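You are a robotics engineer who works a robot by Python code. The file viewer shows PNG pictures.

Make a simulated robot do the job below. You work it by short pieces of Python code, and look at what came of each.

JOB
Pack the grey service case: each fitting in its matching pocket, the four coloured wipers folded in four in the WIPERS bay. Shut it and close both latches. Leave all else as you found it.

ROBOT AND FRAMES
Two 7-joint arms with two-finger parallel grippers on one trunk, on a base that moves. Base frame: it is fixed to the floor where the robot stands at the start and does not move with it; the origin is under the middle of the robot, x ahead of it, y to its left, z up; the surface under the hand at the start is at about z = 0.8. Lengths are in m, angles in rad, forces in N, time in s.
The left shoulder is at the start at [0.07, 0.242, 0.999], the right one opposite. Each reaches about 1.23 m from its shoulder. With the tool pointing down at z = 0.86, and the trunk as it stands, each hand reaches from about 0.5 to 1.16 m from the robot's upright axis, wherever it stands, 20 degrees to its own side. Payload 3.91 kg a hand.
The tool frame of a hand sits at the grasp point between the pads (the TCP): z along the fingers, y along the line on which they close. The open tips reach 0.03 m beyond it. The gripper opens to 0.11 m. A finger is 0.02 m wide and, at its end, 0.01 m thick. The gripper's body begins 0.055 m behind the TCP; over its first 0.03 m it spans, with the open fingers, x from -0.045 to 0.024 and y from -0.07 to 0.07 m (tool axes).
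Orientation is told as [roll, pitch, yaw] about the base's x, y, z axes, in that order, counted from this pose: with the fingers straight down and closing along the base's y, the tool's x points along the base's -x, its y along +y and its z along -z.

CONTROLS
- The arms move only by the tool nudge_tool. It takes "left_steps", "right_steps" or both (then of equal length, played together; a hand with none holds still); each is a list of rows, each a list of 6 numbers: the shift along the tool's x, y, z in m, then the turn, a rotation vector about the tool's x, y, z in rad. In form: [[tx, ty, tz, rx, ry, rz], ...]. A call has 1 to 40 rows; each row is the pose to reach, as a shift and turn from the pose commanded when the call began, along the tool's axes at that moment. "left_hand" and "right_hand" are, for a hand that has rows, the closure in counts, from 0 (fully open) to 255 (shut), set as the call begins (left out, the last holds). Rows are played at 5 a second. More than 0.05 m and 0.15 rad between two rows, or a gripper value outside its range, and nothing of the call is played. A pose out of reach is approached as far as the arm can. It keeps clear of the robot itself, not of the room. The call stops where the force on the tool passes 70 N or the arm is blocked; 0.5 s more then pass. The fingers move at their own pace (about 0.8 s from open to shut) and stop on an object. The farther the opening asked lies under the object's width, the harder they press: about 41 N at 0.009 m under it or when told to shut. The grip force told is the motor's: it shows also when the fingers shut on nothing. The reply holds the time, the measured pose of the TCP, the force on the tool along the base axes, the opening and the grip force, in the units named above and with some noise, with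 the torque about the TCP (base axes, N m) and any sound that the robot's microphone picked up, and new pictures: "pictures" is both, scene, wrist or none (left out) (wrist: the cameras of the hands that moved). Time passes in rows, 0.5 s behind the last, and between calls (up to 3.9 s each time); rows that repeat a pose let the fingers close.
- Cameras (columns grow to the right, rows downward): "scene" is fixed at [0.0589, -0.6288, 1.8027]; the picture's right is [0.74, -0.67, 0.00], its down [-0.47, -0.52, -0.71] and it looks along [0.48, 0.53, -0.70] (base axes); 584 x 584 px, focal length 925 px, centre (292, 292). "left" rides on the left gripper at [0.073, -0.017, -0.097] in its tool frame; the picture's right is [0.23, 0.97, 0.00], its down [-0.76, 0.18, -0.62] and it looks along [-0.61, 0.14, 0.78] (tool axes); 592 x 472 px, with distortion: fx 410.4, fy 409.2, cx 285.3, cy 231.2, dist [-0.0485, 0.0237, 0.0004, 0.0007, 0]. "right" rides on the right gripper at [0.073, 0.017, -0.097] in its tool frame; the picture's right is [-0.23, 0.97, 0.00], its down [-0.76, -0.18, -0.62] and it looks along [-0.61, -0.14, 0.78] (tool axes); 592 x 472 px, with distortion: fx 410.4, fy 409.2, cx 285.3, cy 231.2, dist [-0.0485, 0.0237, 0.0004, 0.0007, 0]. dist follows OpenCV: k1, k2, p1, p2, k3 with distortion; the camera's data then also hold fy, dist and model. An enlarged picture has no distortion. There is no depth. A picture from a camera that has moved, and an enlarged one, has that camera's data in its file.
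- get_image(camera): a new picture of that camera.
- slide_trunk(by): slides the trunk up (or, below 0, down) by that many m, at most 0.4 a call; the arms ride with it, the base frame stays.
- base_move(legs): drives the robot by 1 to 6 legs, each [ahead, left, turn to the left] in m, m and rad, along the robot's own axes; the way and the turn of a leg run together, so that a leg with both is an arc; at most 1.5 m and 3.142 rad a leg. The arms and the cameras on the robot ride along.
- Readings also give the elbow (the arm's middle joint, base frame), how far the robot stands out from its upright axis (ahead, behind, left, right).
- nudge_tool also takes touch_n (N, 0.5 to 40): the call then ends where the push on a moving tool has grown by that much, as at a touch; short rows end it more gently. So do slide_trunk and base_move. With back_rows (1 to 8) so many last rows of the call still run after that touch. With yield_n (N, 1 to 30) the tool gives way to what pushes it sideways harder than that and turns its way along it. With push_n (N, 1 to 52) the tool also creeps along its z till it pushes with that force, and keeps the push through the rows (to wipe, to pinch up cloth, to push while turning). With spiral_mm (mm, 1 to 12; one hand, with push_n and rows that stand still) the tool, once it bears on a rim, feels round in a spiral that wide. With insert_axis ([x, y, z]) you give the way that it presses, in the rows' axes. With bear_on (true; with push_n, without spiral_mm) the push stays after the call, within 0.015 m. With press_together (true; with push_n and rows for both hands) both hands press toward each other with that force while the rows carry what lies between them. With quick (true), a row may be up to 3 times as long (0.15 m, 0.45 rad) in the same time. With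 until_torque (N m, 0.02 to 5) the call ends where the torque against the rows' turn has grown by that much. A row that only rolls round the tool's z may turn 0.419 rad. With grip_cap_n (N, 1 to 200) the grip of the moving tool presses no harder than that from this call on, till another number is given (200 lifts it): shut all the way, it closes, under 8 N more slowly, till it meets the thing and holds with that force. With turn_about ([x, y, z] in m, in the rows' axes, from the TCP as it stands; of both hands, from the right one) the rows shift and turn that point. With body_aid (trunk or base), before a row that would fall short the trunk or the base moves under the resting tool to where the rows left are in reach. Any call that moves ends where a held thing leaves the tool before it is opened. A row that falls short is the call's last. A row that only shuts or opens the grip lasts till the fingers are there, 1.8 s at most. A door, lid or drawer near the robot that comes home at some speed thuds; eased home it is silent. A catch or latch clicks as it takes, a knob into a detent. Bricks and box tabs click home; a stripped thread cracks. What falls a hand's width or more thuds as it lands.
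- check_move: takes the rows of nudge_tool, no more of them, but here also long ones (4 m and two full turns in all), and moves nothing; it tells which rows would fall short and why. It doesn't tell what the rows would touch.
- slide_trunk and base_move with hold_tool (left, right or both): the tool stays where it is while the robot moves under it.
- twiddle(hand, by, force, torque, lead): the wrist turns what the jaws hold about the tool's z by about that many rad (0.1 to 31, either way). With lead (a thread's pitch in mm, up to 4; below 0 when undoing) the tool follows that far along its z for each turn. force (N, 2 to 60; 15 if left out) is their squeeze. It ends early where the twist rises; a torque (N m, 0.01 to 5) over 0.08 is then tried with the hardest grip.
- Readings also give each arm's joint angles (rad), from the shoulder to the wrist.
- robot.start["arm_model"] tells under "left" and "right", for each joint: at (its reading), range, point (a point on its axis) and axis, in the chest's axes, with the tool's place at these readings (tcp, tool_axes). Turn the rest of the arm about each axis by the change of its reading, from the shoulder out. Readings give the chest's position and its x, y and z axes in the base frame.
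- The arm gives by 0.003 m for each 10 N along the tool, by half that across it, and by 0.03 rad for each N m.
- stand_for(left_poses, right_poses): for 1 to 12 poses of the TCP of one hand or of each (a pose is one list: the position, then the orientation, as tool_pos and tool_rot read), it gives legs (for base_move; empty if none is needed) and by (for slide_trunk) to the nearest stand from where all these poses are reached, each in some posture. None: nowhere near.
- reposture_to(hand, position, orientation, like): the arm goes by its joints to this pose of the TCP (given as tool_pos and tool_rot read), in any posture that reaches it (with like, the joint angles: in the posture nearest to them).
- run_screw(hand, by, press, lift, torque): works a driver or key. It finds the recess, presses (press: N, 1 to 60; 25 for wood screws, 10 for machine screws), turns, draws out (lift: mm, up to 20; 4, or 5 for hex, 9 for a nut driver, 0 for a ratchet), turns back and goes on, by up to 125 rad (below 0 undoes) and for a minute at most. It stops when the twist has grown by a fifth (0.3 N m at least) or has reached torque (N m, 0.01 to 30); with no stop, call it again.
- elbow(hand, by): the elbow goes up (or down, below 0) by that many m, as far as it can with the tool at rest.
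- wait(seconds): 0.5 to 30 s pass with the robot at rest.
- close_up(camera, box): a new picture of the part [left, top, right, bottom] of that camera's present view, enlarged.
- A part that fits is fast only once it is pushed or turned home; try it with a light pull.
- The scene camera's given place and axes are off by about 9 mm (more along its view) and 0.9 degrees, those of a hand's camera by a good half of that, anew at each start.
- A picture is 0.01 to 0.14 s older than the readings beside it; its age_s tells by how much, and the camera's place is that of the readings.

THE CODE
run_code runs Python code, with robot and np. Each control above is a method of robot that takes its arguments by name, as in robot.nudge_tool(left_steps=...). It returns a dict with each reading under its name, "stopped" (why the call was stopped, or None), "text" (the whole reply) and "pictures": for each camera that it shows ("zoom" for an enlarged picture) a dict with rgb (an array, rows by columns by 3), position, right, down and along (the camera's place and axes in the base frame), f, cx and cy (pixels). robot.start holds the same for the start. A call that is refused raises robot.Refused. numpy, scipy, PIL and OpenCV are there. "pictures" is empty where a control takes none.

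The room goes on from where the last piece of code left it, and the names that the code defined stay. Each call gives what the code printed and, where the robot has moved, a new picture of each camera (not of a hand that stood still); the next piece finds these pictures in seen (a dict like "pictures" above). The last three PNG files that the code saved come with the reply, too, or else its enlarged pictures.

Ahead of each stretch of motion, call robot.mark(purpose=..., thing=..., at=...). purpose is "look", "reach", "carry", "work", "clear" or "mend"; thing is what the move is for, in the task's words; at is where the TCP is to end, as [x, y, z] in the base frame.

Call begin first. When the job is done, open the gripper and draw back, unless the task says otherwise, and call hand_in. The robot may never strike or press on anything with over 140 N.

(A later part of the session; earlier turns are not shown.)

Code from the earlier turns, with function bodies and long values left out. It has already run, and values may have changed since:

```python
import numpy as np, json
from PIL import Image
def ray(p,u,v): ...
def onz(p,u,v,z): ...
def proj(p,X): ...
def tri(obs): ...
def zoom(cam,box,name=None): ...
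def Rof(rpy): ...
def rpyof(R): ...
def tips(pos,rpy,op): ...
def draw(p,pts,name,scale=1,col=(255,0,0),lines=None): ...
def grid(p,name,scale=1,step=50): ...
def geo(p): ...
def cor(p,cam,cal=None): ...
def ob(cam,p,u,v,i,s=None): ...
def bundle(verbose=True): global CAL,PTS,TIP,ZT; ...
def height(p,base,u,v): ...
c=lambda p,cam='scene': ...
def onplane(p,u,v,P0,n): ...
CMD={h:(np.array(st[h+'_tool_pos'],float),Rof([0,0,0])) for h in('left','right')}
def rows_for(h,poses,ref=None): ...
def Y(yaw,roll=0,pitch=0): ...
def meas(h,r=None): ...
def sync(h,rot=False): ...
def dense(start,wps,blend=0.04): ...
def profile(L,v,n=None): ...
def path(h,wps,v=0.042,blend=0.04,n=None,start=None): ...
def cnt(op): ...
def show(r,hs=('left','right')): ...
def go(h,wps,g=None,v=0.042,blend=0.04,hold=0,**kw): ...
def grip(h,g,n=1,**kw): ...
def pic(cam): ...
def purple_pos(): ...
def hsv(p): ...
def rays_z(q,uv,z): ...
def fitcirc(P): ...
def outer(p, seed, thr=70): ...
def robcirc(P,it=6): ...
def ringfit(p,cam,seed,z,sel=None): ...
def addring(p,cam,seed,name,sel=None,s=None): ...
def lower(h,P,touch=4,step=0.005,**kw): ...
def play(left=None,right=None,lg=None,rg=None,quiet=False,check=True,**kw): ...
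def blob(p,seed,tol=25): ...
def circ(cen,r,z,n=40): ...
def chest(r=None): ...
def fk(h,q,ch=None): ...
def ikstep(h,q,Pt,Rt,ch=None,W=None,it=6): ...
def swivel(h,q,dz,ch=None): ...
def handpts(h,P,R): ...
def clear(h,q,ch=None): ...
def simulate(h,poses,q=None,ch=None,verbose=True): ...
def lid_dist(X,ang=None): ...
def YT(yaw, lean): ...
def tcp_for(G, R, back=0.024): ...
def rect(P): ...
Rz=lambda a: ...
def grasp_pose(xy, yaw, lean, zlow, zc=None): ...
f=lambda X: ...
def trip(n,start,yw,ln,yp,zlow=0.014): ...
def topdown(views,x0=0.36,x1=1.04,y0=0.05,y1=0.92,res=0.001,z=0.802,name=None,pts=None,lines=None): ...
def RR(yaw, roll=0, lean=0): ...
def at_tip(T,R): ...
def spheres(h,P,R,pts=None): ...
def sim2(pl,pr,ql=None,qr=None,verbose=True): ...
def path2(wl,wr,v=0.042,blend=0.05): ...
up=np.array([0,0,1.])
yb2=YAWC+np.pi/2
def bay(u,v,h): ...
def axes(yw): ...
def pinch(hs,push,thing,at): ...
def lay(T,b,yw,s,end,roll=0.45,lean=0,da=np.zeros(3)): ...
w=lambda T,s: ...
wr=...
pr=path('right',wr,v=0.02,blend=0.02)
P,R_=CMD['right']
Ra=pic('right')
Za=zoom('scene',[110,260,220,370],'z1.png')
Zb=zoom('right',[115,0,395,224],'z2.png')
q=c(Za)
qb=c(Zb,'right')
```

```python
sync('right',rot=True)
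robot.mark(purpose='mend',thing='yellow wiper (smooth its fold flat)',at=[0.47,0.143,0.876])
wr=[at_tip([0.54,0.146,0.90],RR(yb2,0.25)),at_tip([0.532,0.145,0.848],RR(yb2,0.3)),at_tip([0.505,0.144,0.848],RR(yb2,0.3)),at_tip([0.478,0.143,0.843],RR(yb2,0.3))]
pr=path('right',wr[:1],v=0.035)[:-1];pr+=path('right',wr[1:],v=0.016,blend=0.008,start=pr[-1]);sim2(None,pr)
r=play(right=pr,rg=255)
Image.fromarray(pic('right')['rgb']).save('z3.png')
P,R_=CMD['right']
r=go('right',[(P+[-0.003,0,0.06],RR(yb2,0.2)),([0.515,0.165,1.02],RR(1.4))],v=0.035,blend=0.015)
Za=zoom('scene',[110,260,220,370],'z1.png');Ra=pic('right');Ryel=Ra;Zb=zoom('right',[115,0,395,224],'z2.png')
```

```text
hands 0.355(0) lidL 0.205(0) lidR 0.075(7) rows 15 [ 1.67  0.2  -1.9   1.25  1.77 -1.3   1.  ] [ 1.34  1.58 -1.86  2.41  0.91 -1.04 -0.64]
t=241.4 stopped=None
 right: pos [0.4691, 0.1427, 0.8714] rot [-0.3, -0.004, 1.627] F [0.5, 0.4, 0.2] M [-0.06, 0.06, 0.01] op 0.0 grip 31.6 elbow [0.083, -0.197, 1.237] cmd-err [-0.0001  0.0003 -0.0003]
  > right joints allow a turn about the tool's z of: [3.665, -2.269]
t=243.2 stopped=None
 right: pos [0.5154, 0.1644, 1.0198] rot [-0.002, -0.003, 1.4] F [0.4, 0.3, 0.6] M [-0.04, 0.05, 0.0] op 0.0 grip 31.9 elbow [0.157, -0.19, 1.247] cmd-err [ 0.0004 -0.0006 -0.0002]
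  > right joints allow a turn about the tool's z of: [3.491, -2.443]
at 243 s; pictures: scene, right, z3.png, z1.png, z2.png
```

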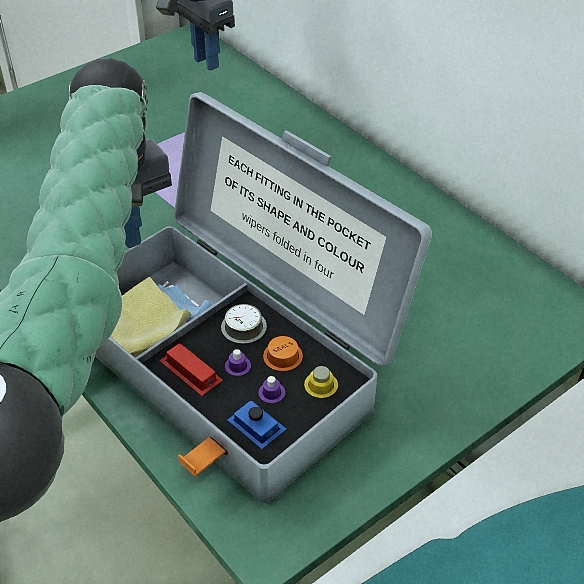

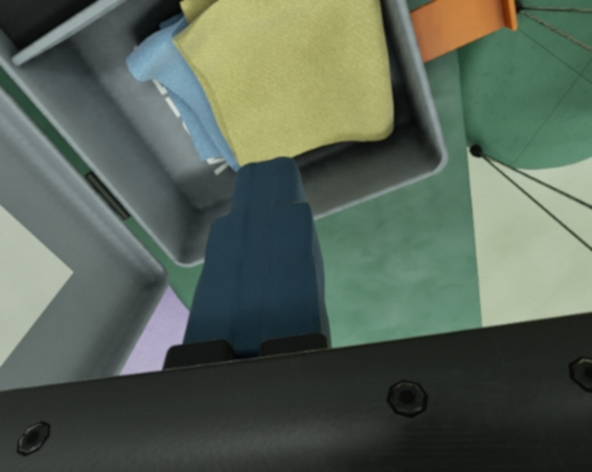

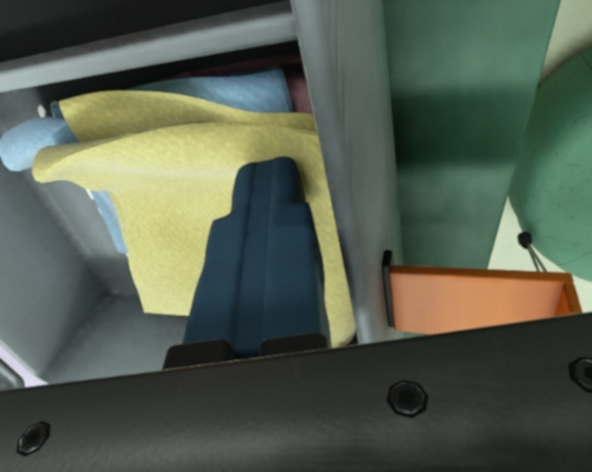

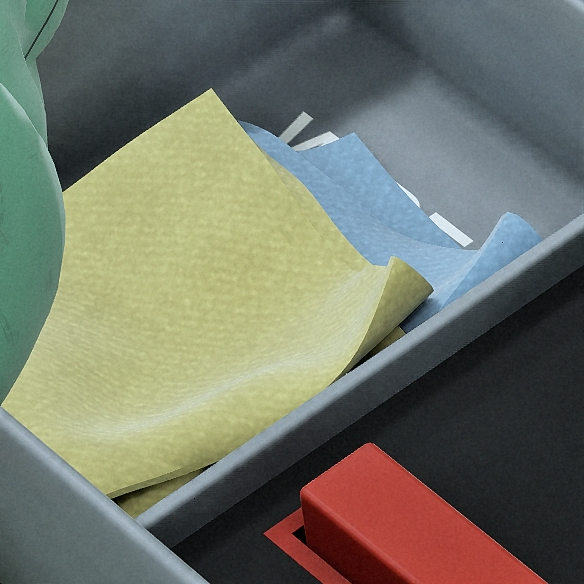

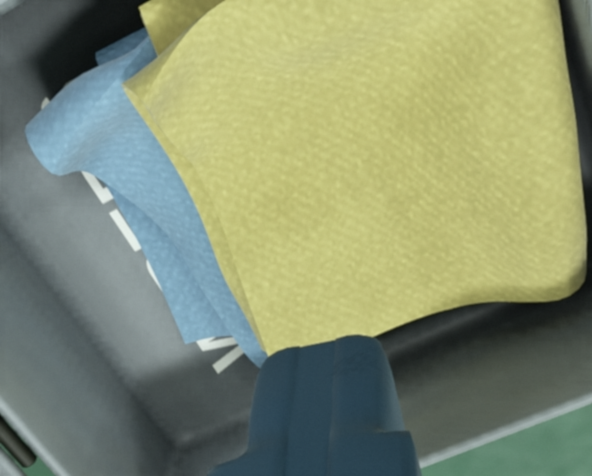

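```python
yw=-0.025;a,b=axes(yw);Tn=np.array([0.751,0.4205,0.8025]);Tf=np.array([0.948,0.4153,0.8025])
sync('left',rot=True);sync('right',rot=True)
for ln in(0,-0.12,-0.2,-0.28):
    Rn_=RR(yw,0,ln)
    wl=[at_tip(Tf+0.08*up,RR(yw)),at_tip(Tf+0.005*up,RR(yw))]
    wr=[([0.55,0.40,1.01],RR(0.6,0,ln/2)),at_tip(Tn+0.09*up+0.01*b-0.02*a,Rn_),at_tip(Tn+0.006*up,Rn_)]
    pr=path('right',wr,blend=0.08);pl=path('left',wl,blend=0.07,n=len(pr)-4);pl+=[pl[-1]]*4;ql,qr=sim2(pl,pr);print(ln,fk('right',qr)[2][3],clear('right',qr),[np.round(clear('right',swivel('right',qr,d))[0],3) for d in(0.08,0.16)])
print(robot.check_move(left_steps=rows_for('left',pl),right_steps=rows_for('right',pr))['text'])
```

```text
hands 0.048(13) lidL 0.180(5) lidR -0.008(15) rows 16 [ 1.46 -0.06 -1.93  0.8   1.75 -1.24  0.84] [ 1.33  0.71 -1.67  1.77  1.33 -1.36  1.1 ]
0 [0.4888 0.0096 1.1428] (np.float64(-0.01381260933970746), np.float64(0.08830264511425251)) [np.float64(-0.013), np.float64(-0.003)]
hands 0.065(15) lidL 0.180(5) lidR 0.003(15) rows 16 [ 1.46 -0.06 -1.93  0.8   1.75 -1.24  0.84] [ 1.32  0.74 -1.67  1.83  1.2  -1.31  1.17]
-0.12 [ 0.4797 -0.0006  1.1397] (np.float64(-0.00014855056125567812), np.float64(0.08353677770086289)) [np.float64(0.001), np.float64(0.007)]
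hands 0.073(15) lidL 0.180(5) lidR 0.012(15) rows 16 [ 1.46 -0.06 -1.93  0.8   1.75 -1.24  0.84] [ 1.31  0.75 -1.67  1.87  1.11 -1.29  1.22]
-0.2 [ 0.4736 -0.0067  1.1364] (np.float64(0.01070993475072167), np.float64(0.08136843304654579)) [np.float64(0.011), np.float64(0.016)]
hands 0.081(15) lidL 0.180(5) lidR 0.023(15) rows 16 [ 1.46 -0.06 -1.93  0.8   1.75 -1.24  0.84] [ 1.29  0.76 -1.68  1.9   1.01 -1.27  1.26]
-0.28 [ 0.4676 -0.0121  1.1322] (np.float64(0.02091683587896956), np.float64(0.07995975782776284)) [np.float64(0.021), np.float64(0.025)]
every row is in reach
at 243 s; pictures: scene
```

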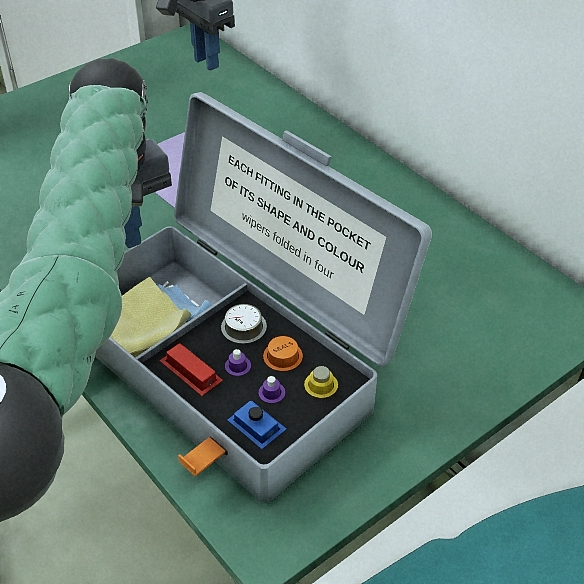

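```python
ln=-0.3;Rn_=RR(yw,0,ln);Tn=np.array([0.754,0.4205,0.8055])
wl=[at_tip(Tf+0.08*up,RR(yw)),at_tip(Tf+0.005*up,RR(yw))]
wr=[([0.55,0.40,1.01],RR(0.6,0,ln/2)),at_tip(Tn+0.09*up+0.01*b-0.02*a,Rn_),at_tip(Tn+0.005*up,Rn_)]
pr=path('right',wr,blend=0.08);pl=path('left',wl,blend=0.07,n=len(pr)-4);pl+=[pl[-1]]*4;ql,qr=sim2(pl,pr)
robot.mark(purpose='reach',thing='purple wiper',at=list(map(float,pr[-1][0])))
r=play(left=pl,right=pr,lg=cnt(0.05),rg=cnt(0.05));print(clear('right',r['right_joint angles']))
```

```text
hands 0.080(15) lidL 0.180(5) lidR 0.024(15) rows 16 [ 1.46 -0.06 -1.93  0.8   1.75 -1.24  0.84] [ 1.29  0.77 -1.67  1.91  0.98 -1.27  1.27]
t=247.0 stopped=None
 left: pos [0.9493, 0.4161, 0.8376] rot [0.0, 0.002, -0.021] F [0.1, -0.1, 0.0] M [0.03, 0.01, 0.01] op 0.0505 grip 0.1 elbow [0.612, 0.768, 1.19] cmd-err [0.0013 0.0008 0.0001]
 right: pos [0.7458, 0.42, 0.838] rot [-0.002, -0.297, -0.03] F [0.5, 0.2, 0.4] M [-0.05, 0.09, 0.02] op 0.0503 grip 0.1 elbow [0.465, -0.012, 1.145] cmd-err [ 0.0007 -0.0007 -0.0012]
  > left joints allow a turn about the tool's z of: [3.84, -2.094]
  > right joints allow a turn about the tool's z of: [2.967, -4.538]
(np.float64(0.02557084263530375), np.float64(0.07890905174456651))
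at 247 s; pictures: scene, right, left
```

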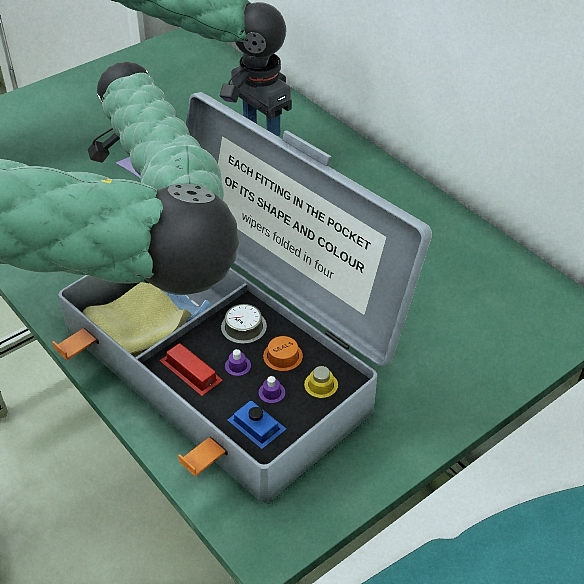

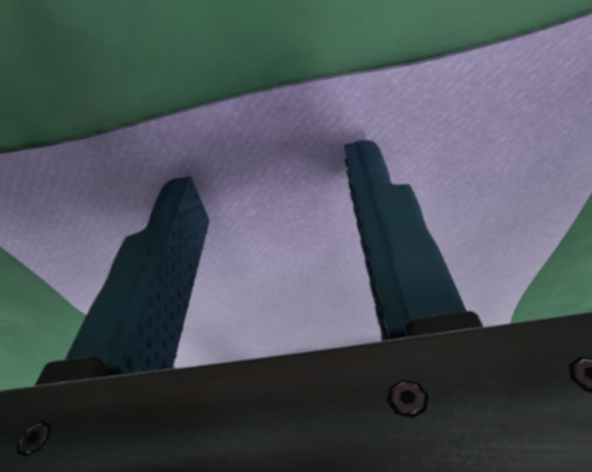

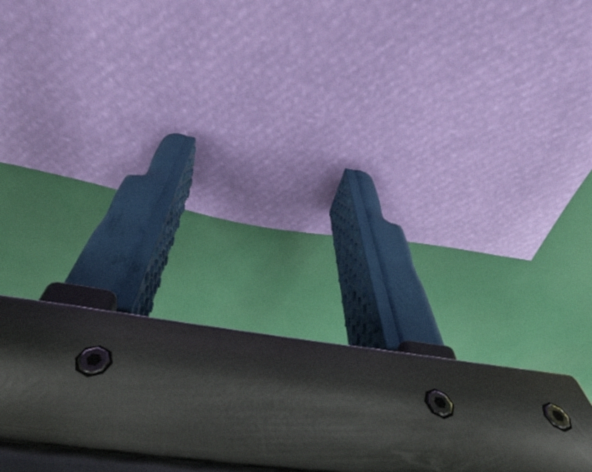

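```python
r=pinch(['left','right'],8,'purple wiper (pinch its middle line)',Tn+0.03*up)
Image.fromarray(np.hstack([pic('right')['rgb'],pic('left')['rgb']])).save('z1.png')
assert min(r['left_opening'],r['right_opening'])>0.0015
tip=lambda h:meas(h)[0]+meas(h)[1][:,2]*0.03
Tn=np.r_[tip('right')[:2],0.8055];Tf=np.r_[tip('left')[:2],0.8025];print(Tn,Tf)
sh=-0.19*a
robot.mark(purpose='work',thing='purple wiper (first fold)',at=list(map(float,Tn+sh+0.19*b+0.035*up)))
w=lambda T,s,l:[at_tip(T+0.125*up+0.006*b+s*0.002*a,RR(yw,0,l)),at_tip(T+sh+0.135*up+0.045*b+s*0.002*a,RR(yw,0,l))]
pl,pr=path2(w(Tf,1,0),w(Tn,-1,ln),v=0.028,blend=0.03);sim2(pl,pr)
r=play(left=pl,right=pr)
```

```text
press [[-0.8, 1.0, 9.0], [-1.4, 1.0, 8.7]] [[0.9487, 0.4157, 0.8315], [0.7476, 0.4202, 0.8333]]
t=254.2 stopped=None
 left: pos [0.9486, 0.415, 0.8315] rot [0.002, -0.002, -0.023] F [-0.4, -0.8, 8.5] M [0.01, 0.0, 0.01] op 0.0027 grip 7.3 elbow [0.611, 0.765, 1.183] cmd-err [0. 0. 0.]
 right: pos [0.7484, 0.4199, 0.8333] rot [0.004, -0.295, -0.031] F [-0.6, 0.6, 7.6] M [-0.11, 0.11, 0.0] op 0.0025 grip 8.6 elbow [0.465, -0.011, 1.14] cmd-err [0. 0. 0.]
  > left_mean force: [-0.52, -0.45, 8.14]
  > right_mean force: [-0.47, 0.66, 8.27]
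  > left joints allow a turn about the tool's z of: [3.84, -2.094]
  > right joints allow a turn about the tool's z of: [2.967, -4.538]
[0.7571 0.4197 0.8055] [0.9487 0.4151 0.8025]
hands 0.078(0) lidL 0.136(13) lidR 0.021(0) rows 14 [ 1.7   0.25 -1.91  1.6   1.69 -1.26  1.3 ] [ 1.42  0.8  -1.65  2.38  1.06 -1.53  1.61]
t=257.4 stopped=None
 left: pos [0.7614, 0.4654, 0.9665] rot [0.005, 0.0, -0.023] F [-1.9, 0.0, -0.4] M [0.03, 0.05, 0.02] op 0.0025 grip 6.6 elbow [0.607, 0.923, 1.313] cmd-err [-0.0004  0.0007 -0.001 ]
 right: pos [0.5586, 0.4704, 0.9689] rot [0.003, -0.297, -0.031] F [2.2, 0.3, 0.3] M [-0.06, 0.01, 0.01] op 0.0024 grip 9.3 elbow [0.462, -0.025, 1.187] cmd-err [ 0.0012  0.0006 -0.0003]
  > left joints allow a turn about the tool's z of: [4.189, -1.745]
  > right joints allow a turn about the tool's z of: [1.745, -4.887]
at 258 s; pictures: scene, right, left, z1.png
```

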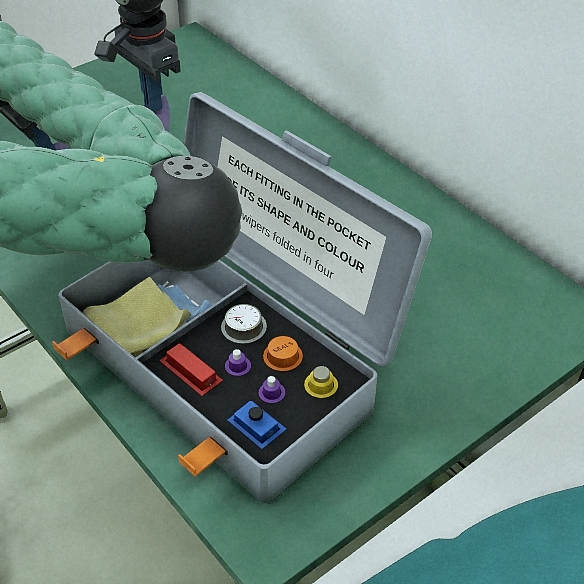

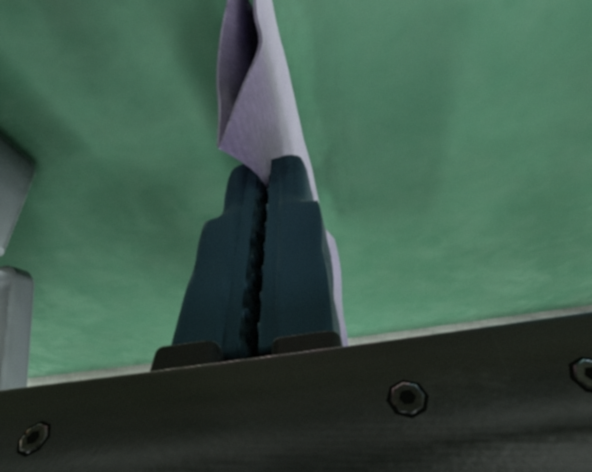

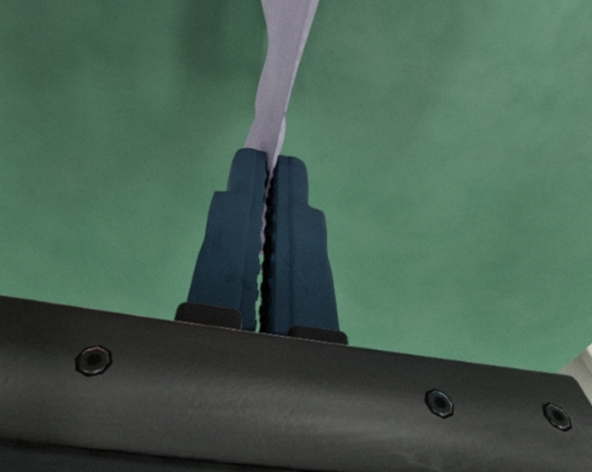

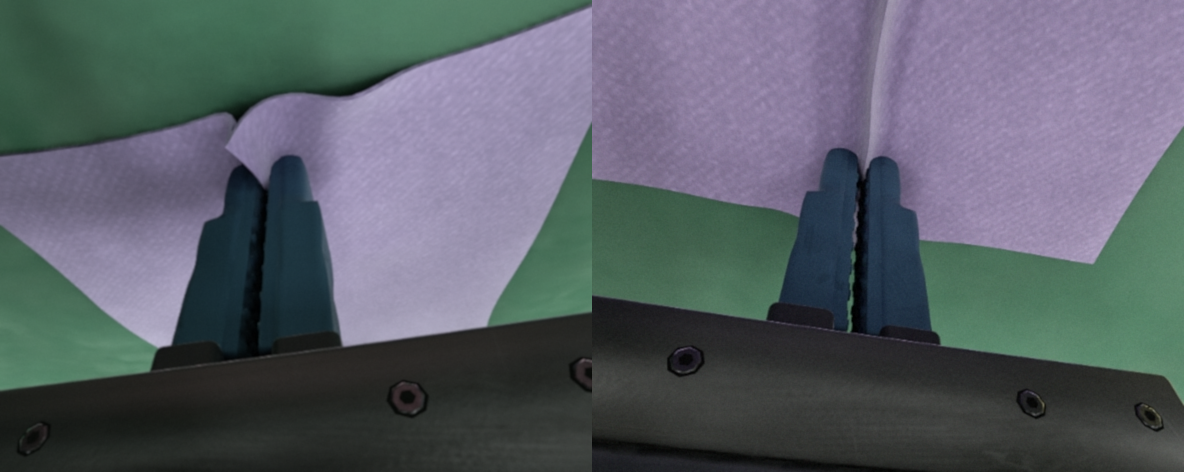

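```python
pl,pr=path2(lay(Tf+sh,b,yw,1,0.19,roll=0.55,da=0.002*a),lay(Tn+sh,b,yw,1,0.19,roll=0.55,lean=ln,da=-0.002*a),v=0.024,blend=0.025);sim2(pl,pr)
pl=[(P+[0,0,0.0015*k/len(pl)],R) for k,(P,R) in enumerate(pl)];pr=[(P+[0,0,0.0015*k/len(pr)],R) for k,(P,R) in enumerate(pr)]
r=play(left=pl,right=pr)
robot.mark(purpose='clear',thing='purple wiper',at=[0.66,0.52,0.99])
r=play(left=[CMD['left']],right=[CMD['right']],lg=cnt(0.022),rg=cnt(0.022),quiet=True)
Image.fromarray(np.hstack([pic('right')['rgb'],pic('left')['rgb']])).save('z2.png')
Pl,Rl=CMD['left'];Pr_,Rr_=CMD['right']
wl=[(Pl+0.010*up+0.028*b,Rl),(Pl+0.09*up+0.06*b+0.015*a,RR(yw,0.35)),([0.72,0.80,1.02],RR(0))]
wr=[(Pr_+0.010*up+0.028*b,Rr_),(Pr_+0.09*up+0.03*b+0.005*a,RR(0.25,0.3,ln*.6)),([0.655,0.515,0.99],RR(yw+np.pi/2))]
pl,pr=path2(wl,wr,blend=0.025);sim2(pl,pr)
r=play(left=pl,right=pr)
La=pic('left');Ra=pic('right')
_=topdown([(Ra,'right')],x0=0.46,x1=0.84,y0=0.38,y1=0.76,res=0.0005,z=0.805,name='z1.png')
```

```text
hands 0.079(11) lidL 0.140(0) lidR 0.071(11) rows 12 [ 1.4   0.67 -1.81  1.71  1.74 -0.78  0.89] [ 1.35  0.23 -1.88  1.98  1.06 -1.94  1.74]
t=261.5 stopped=None
 left: pos [0.7638, 0.626, 0.8394] rot [-0.55, -0.002, -0.023] F [-1.4, -0.4, 0.1] M [0.08, -0.13, 0.11] op 0.0025 grip 6.8 elbow [0.519, 1.134, 1.172] cmd-err [-0.0007  0.0006 -0.0011]
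 right: pos [0.5634, 0.63, 0.8418] rot [-0.571, -0.25, 0.129] F [0.4, 0.1, 0.5] M [0.01, -0.02, 0.1] op 0.0024 grip 8.8 elbow [0.609, 0.287, 1.221] cmd-err [ 0.0006  0.0003 -0.0005]
  > left joints allow a turn about the tool's z of: [3.84, -2.793]
  > right joints allow a turn about the tool's z of: [1.222, -4.887]
hands 0.075(5) lidL 0.318(0) lidR 0.110(0) rows 17 [ 1.81  0.85 -1.94  1.96  1.64 -1.34  1.08] [ 1.72  0.64 -1.89  2.04  1.58 -1.31 -0.17]
t=266.4 stopped=None
 left: pos [0.7189, 0.8012, 1.0187] rot [-0.005, -0.003, -0.002] F [-0.1, -0.1, -0.3] M [0.04, -0.03, 0.02] op 0.0216 grip 0.0 elbow [0.449, 1.217, 1.325] cmd-err [-0.0011  0.0012 -0.0013]
 right: pos [0.6551, 0.5155, 0.989] rot [0.005, 0.005, 1.539] F [-0.1, 0.5, 0.5] M [-0.06, -0.03, 0.01] op 0.0224 grip 0.1 elbow [0.519, 0.047, 1.309] cmd-err [ 0.0001  0.0005 -0.001 ]
  > left joints allow a turn about the tool's z of: [4.014, -1.92]
  > right joints allow a turn about the tool's z of: [3.142, -2.793]
at 266 s; pictures: scene, right, left, z2.png, z1.png
```

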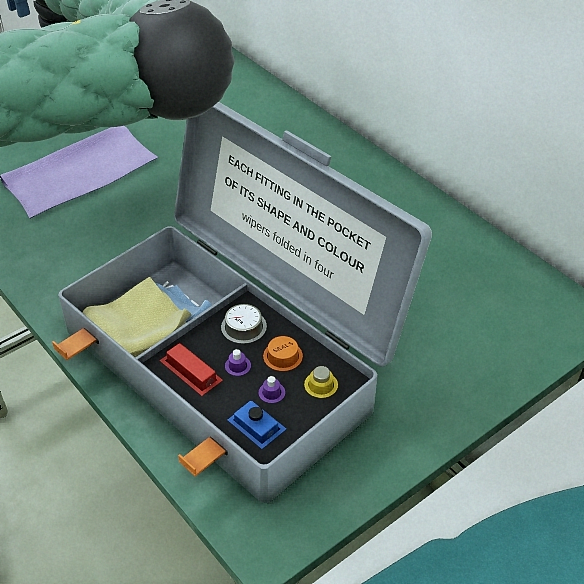

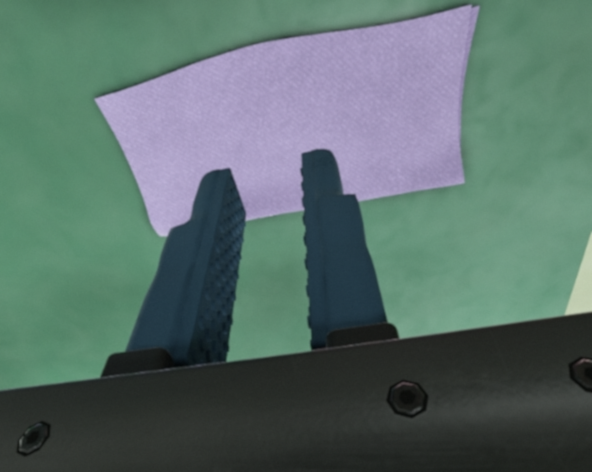

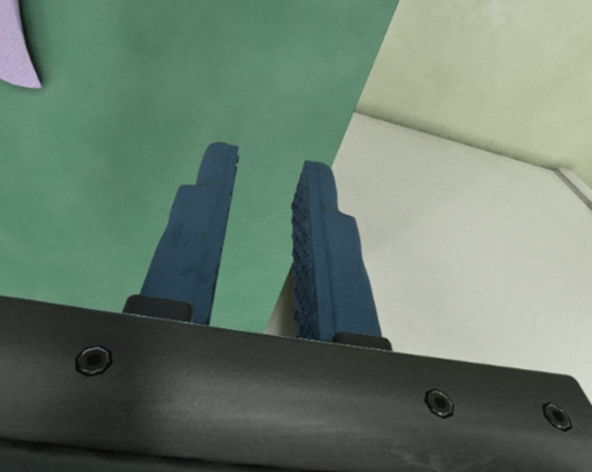

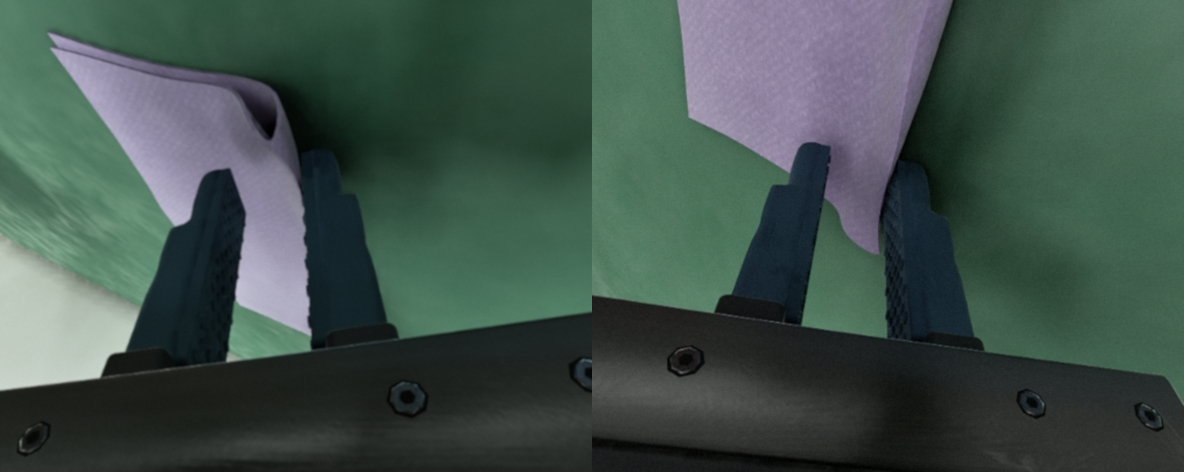

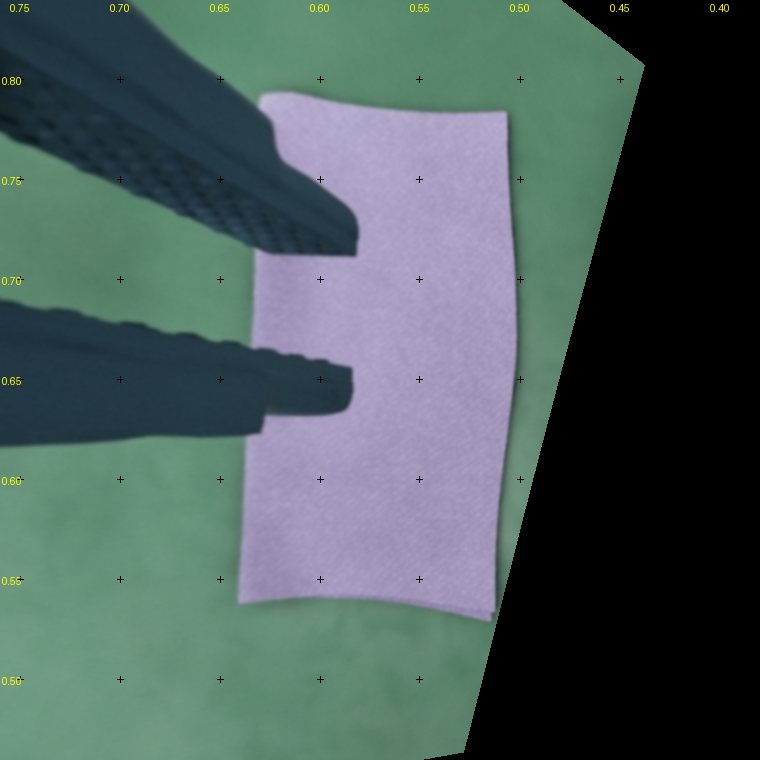

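```python
Zs=zoom('scene',[75,255,225,375],'z3.png')
sync('right',rot=True);y2=-0.04+np.pi/2;T2=np.array([0.6625,0.577,0.8025])
robot.mark(purpose='reach',thing='purple wiper (middle of the strip)',at=[0.6625,0.577,0.833])
wr=[at_tip(T2+0.007*up,RR(y2))];sim2(None,path('right',wr))
r=go('right',wr,g=cnt(0.07),v=0.035)
r=pinch(['right'],10,'purple wiper (pinch for the second fold)',T2+0.03*up)
Rb=pic('right');Image.fromarray(Rb['rgb']).save('z2.png')
assert r['right_opening']>0.002
robot.mark(purpose='carry',thing='purple wiper',at=list(map(float,bay(-0.03,0.008,0.08))))
wr=[at_tip(T2+0.21*up+[-0.01,-0.01,0],RR(y2)),at_tip([0.575,0.40,1.025],RR(y2+0.05)),at_tip(bay(0.03,0.02,0.22),RR(yb2)),at_tip(bay(0.05,0.008,0.195),RR(yb2))]
pr=path('right',wr,v=0.03,blend=0.05);sim2(None,pr)
r=play(right=pr)
Za=zoom('scene',[110,190,250,330],'z1.png')
```

```text
hands 0.134(6) lidL 0.464(0) lidR 0.070(6) rows 7 [ 1.8   0.86 -1.94  1.96  1.64 -1.34  1.08] [ 1.54  0.47 -1.96  1.89  1.41 -1.19 -0.09]
t=268.1 stopped=None
 right: pos [0.6629, 0.5776, 0.8399] rot [0.0, -0.003, 1.531] F [0.4, 0.3, 0.5] M [-0.04, 0.05, 0.0] op 0.0701 grip 0.1 elbow [0.562, 0.118, 1.22] cmd-err [0.0004 0.0006 0.0004]
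  > right joints allow a turn about the tool's z of: [3.142, -2.793]
press [[-1.1, -1.0, 11.5]] [[0.6625, 0.5777, 0.8322]]
t=275.3 stopped=None
 right: pos [0.6633, 0.578, 0.8324] rot [-0.004, -0.005, 1.532] F [0.3, 1.3, 10.5] M [-0.01, -0.01, -0.01] op 0.0036 grip 13.2 elbow [0.562, 0.119, 1.213] cmd-err [0. 0. 0.]
  > left_mean force: [0.11, -0.01, -0.42]
  > right_mean force: [0.18, 1.07, 9.9]
  > right joints allow a turn about the tool's z of: [3.142, -2.793]
hands 0.126(2) lidL 0.464(0) lidR 0.043(22) rows 23 [ 1.8   0.85 -1.94  1.96  1.64 -1.34  1.08] [ 1.81  1.3  -1.91  2.19  1.56 -1.45 -0.77]
t=281.1 stopped=None
 right: pos [0.5925, 0.1858, 1.0277] rot [-0.002, -0.003, 1.634] F [0.3, 0.4, 0.1] M [-0.05, 0.05, 0.0] op 0.0035 grip 13.1 elbow [0.235, -0.17, 1.277] cmd-err [ 0.0006 -0.0013 -0.0023]
  > right joints allow a turn about the tool's z of: [3.665, -2.094]
at 281 s; pictures: scene, right, z3.png, z2.png, z1.png
```

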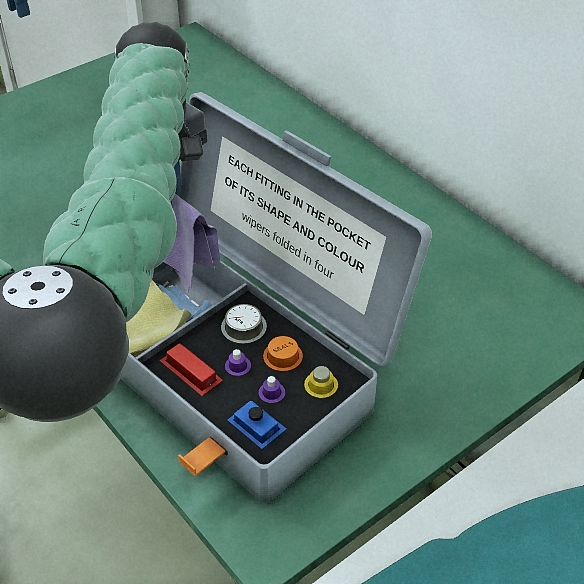

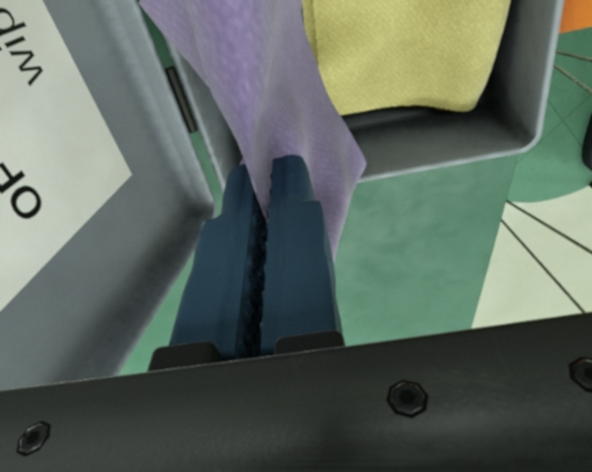

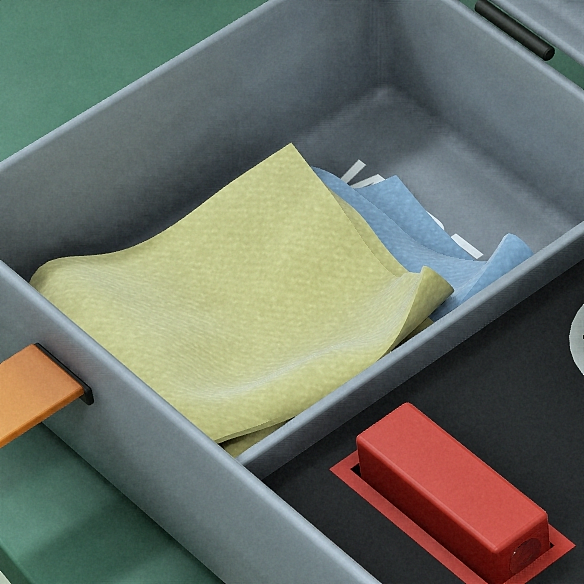

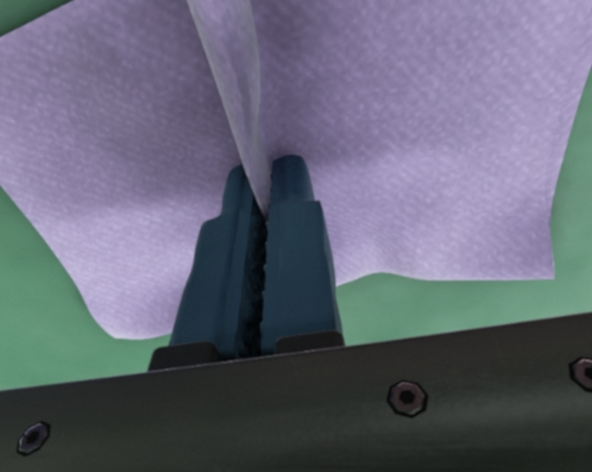

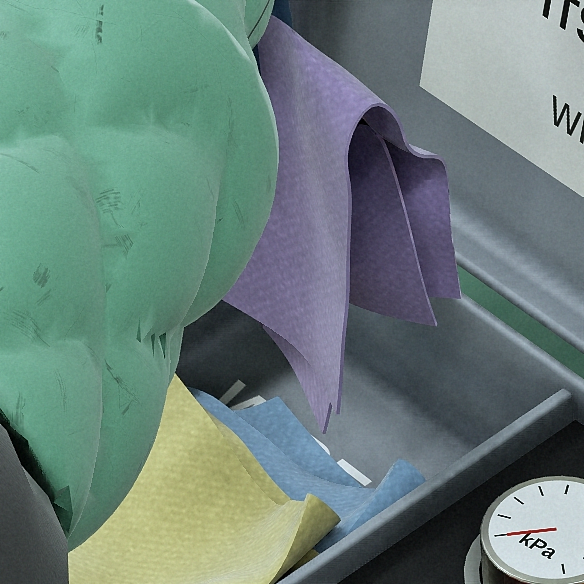

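```python
sync('right',rot=True)
wr=[at_tip(bay(u,0.010,h),RR(yb2,ro)) for u,h,ro in[(0.062,0.15,0),(0.05,0.135,0.02),(0.008,0.11,0.12),(-0.024,0.078,0.28),(-0.042,0.053,0.42)]]
pr=path('right',wr,v=0.02,blend=0.015);sim2(None,pr)
r=play(right=pr)
Image.fromarray(pic('right')['rgb']).save('z3.png')
robot.mark(purpose='clear',thing='purple wiper',at=[0.52,0.14,1.03])
r=grip('right',cnt(0.024),quiet=True)
P,R_=CMD['right']
r=go('right',[(P+[-0.022,0,0.012],RR(yb2,0.38)),(P+[-0.02,0,0.07],RR(yb2,0.2)),([0.525,0.135,1.03],RR(1.5))],v=0.035,blend=0.015)
Za=zoom('scene',[85,245,225,385],'z1.png');Ra=pic('right');Rpur=Ra
_=topdown([(Ra,'right')],x0=0.40,x1=0.70,y0=0.03,y1=0.33,res=0.0005,z=0.855,name='z2.png')
```

```text
hands 0.508(2) lidL 0.464(0) lidR 0.023(2) rows 13 [ 1.81  0.86 -1.94  1.96  1.65 -1.34  1.07] [ 1.57  1.52 -2.08  2.46  0.77 -1.03 -0.48]
t=284.0 stopped=None
 right: pos [0.4872, 0.1826, 0.885] rot [-0.421, -0.004, 1.635] F [0.4, 0.3, 0.2] M [-0.05, 0.08, 0.02] op 0.0035 grip 13.6 elbow [0.113, -0.195, 1.227] cmd-err [-0.0005  0.     -0.0004]
  > right joints allow a turn about the tool's z of: [3.491, -2.443]
t=287.0 stopped=None
 right: pos [0.5253, 0.1352, 1.0299] rot [-0.002, 0.002, 1.506] F [0.2, 0.4, -0.2] M [-0.06, 0.01, 0.0] op 0.0245 grip 0.1 elbow [0.141, -0.192, 1.253] cmd-err [ 0.0003  0.0002 -0.0001]
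  > right joints allow a turn about the tool's z of: [3.665, -2.269]
at 287 s; pictures: scene, right, z3.png, z1.png, z2.png
```

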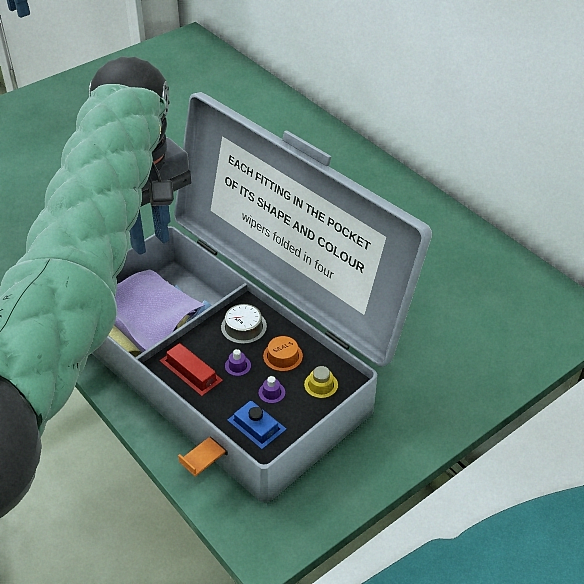

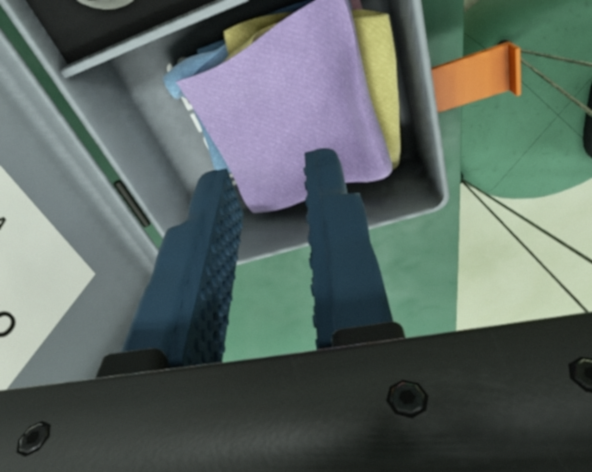

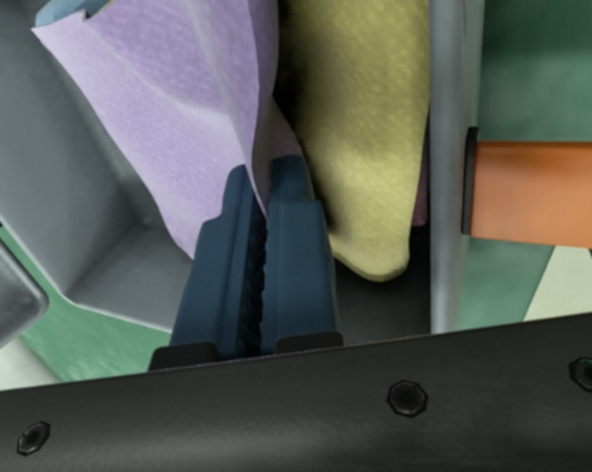

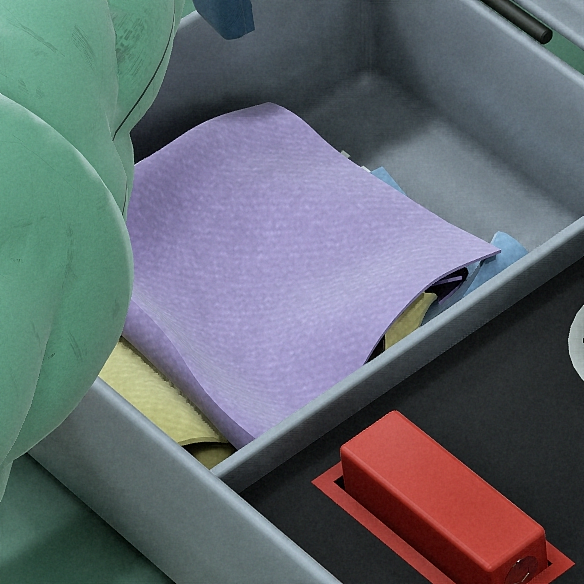

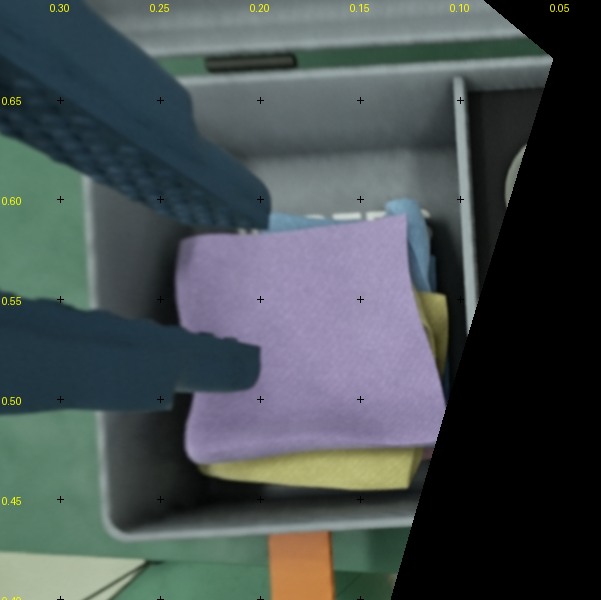

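```python
Za=zoom('scene',[105,255,220,370],'z1.png');Zb=zoom('right',[150,0,420,220],'z2.png');Zc=zoom('scene',[165,285,225,345],'z3.png')
```

```text
at 287 s; pictures: z1.png, z2.png, z3.png
```

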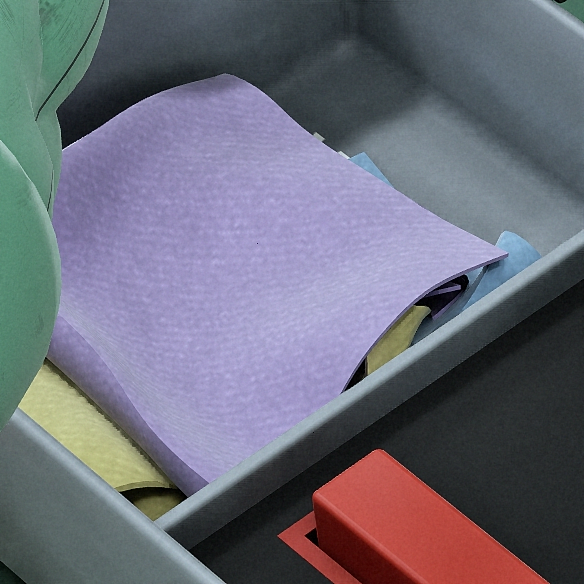

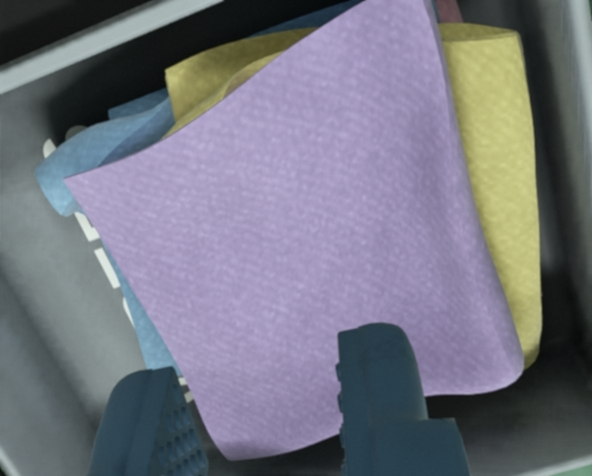

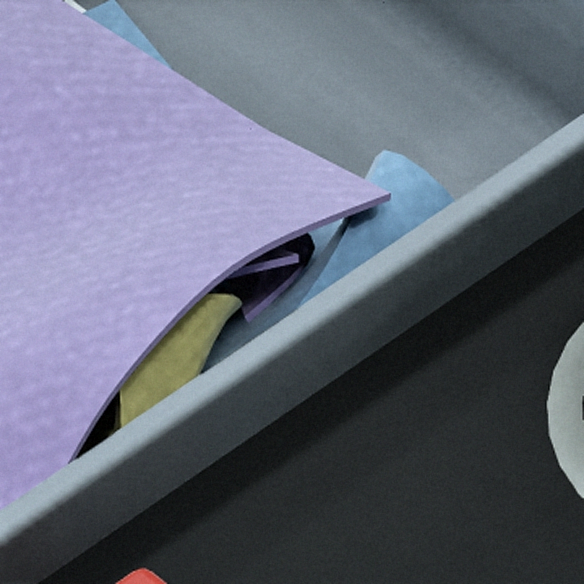

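```python
print('purple corner',tri([(c(Za),509,256),(c(Zb,'right'),64,179)]),'far left',tri([(c(Za),225,73),(c(Zb,'right'),228,460)]))
Zh1=zoom('scene',[185,225,235,275]);Zh2=zoom('scene',[312,315,362,365]);Zt=zoom('scene',[272,115,342,185]);Zh3=zoom('right',[95,165,175,245])
Image.fromarray(np.hstack([Zh1['rgb'],Zh2['rgb']])).save('z1.png');Image.fromarray(Zt['rgb']).save('z2.png')
Zl=zoom('right',[420,25,540,125]);Image.fromarray(np.hstack([Zh3['rgb'],Zl['rgb']])).save('z3.png')
```

```text
purple corner (array([0.5972, 0.1302, 0.8424]), [2.8901536440324144e-05, 2.8901536440546724e-05]) far left (array([0.5868, 0.2543, 0.8324]), [5.134464890195254e-05, 5.1344648902054135e-05])
at 287 s; pictures: z1.png, z2.png, z3.png
```

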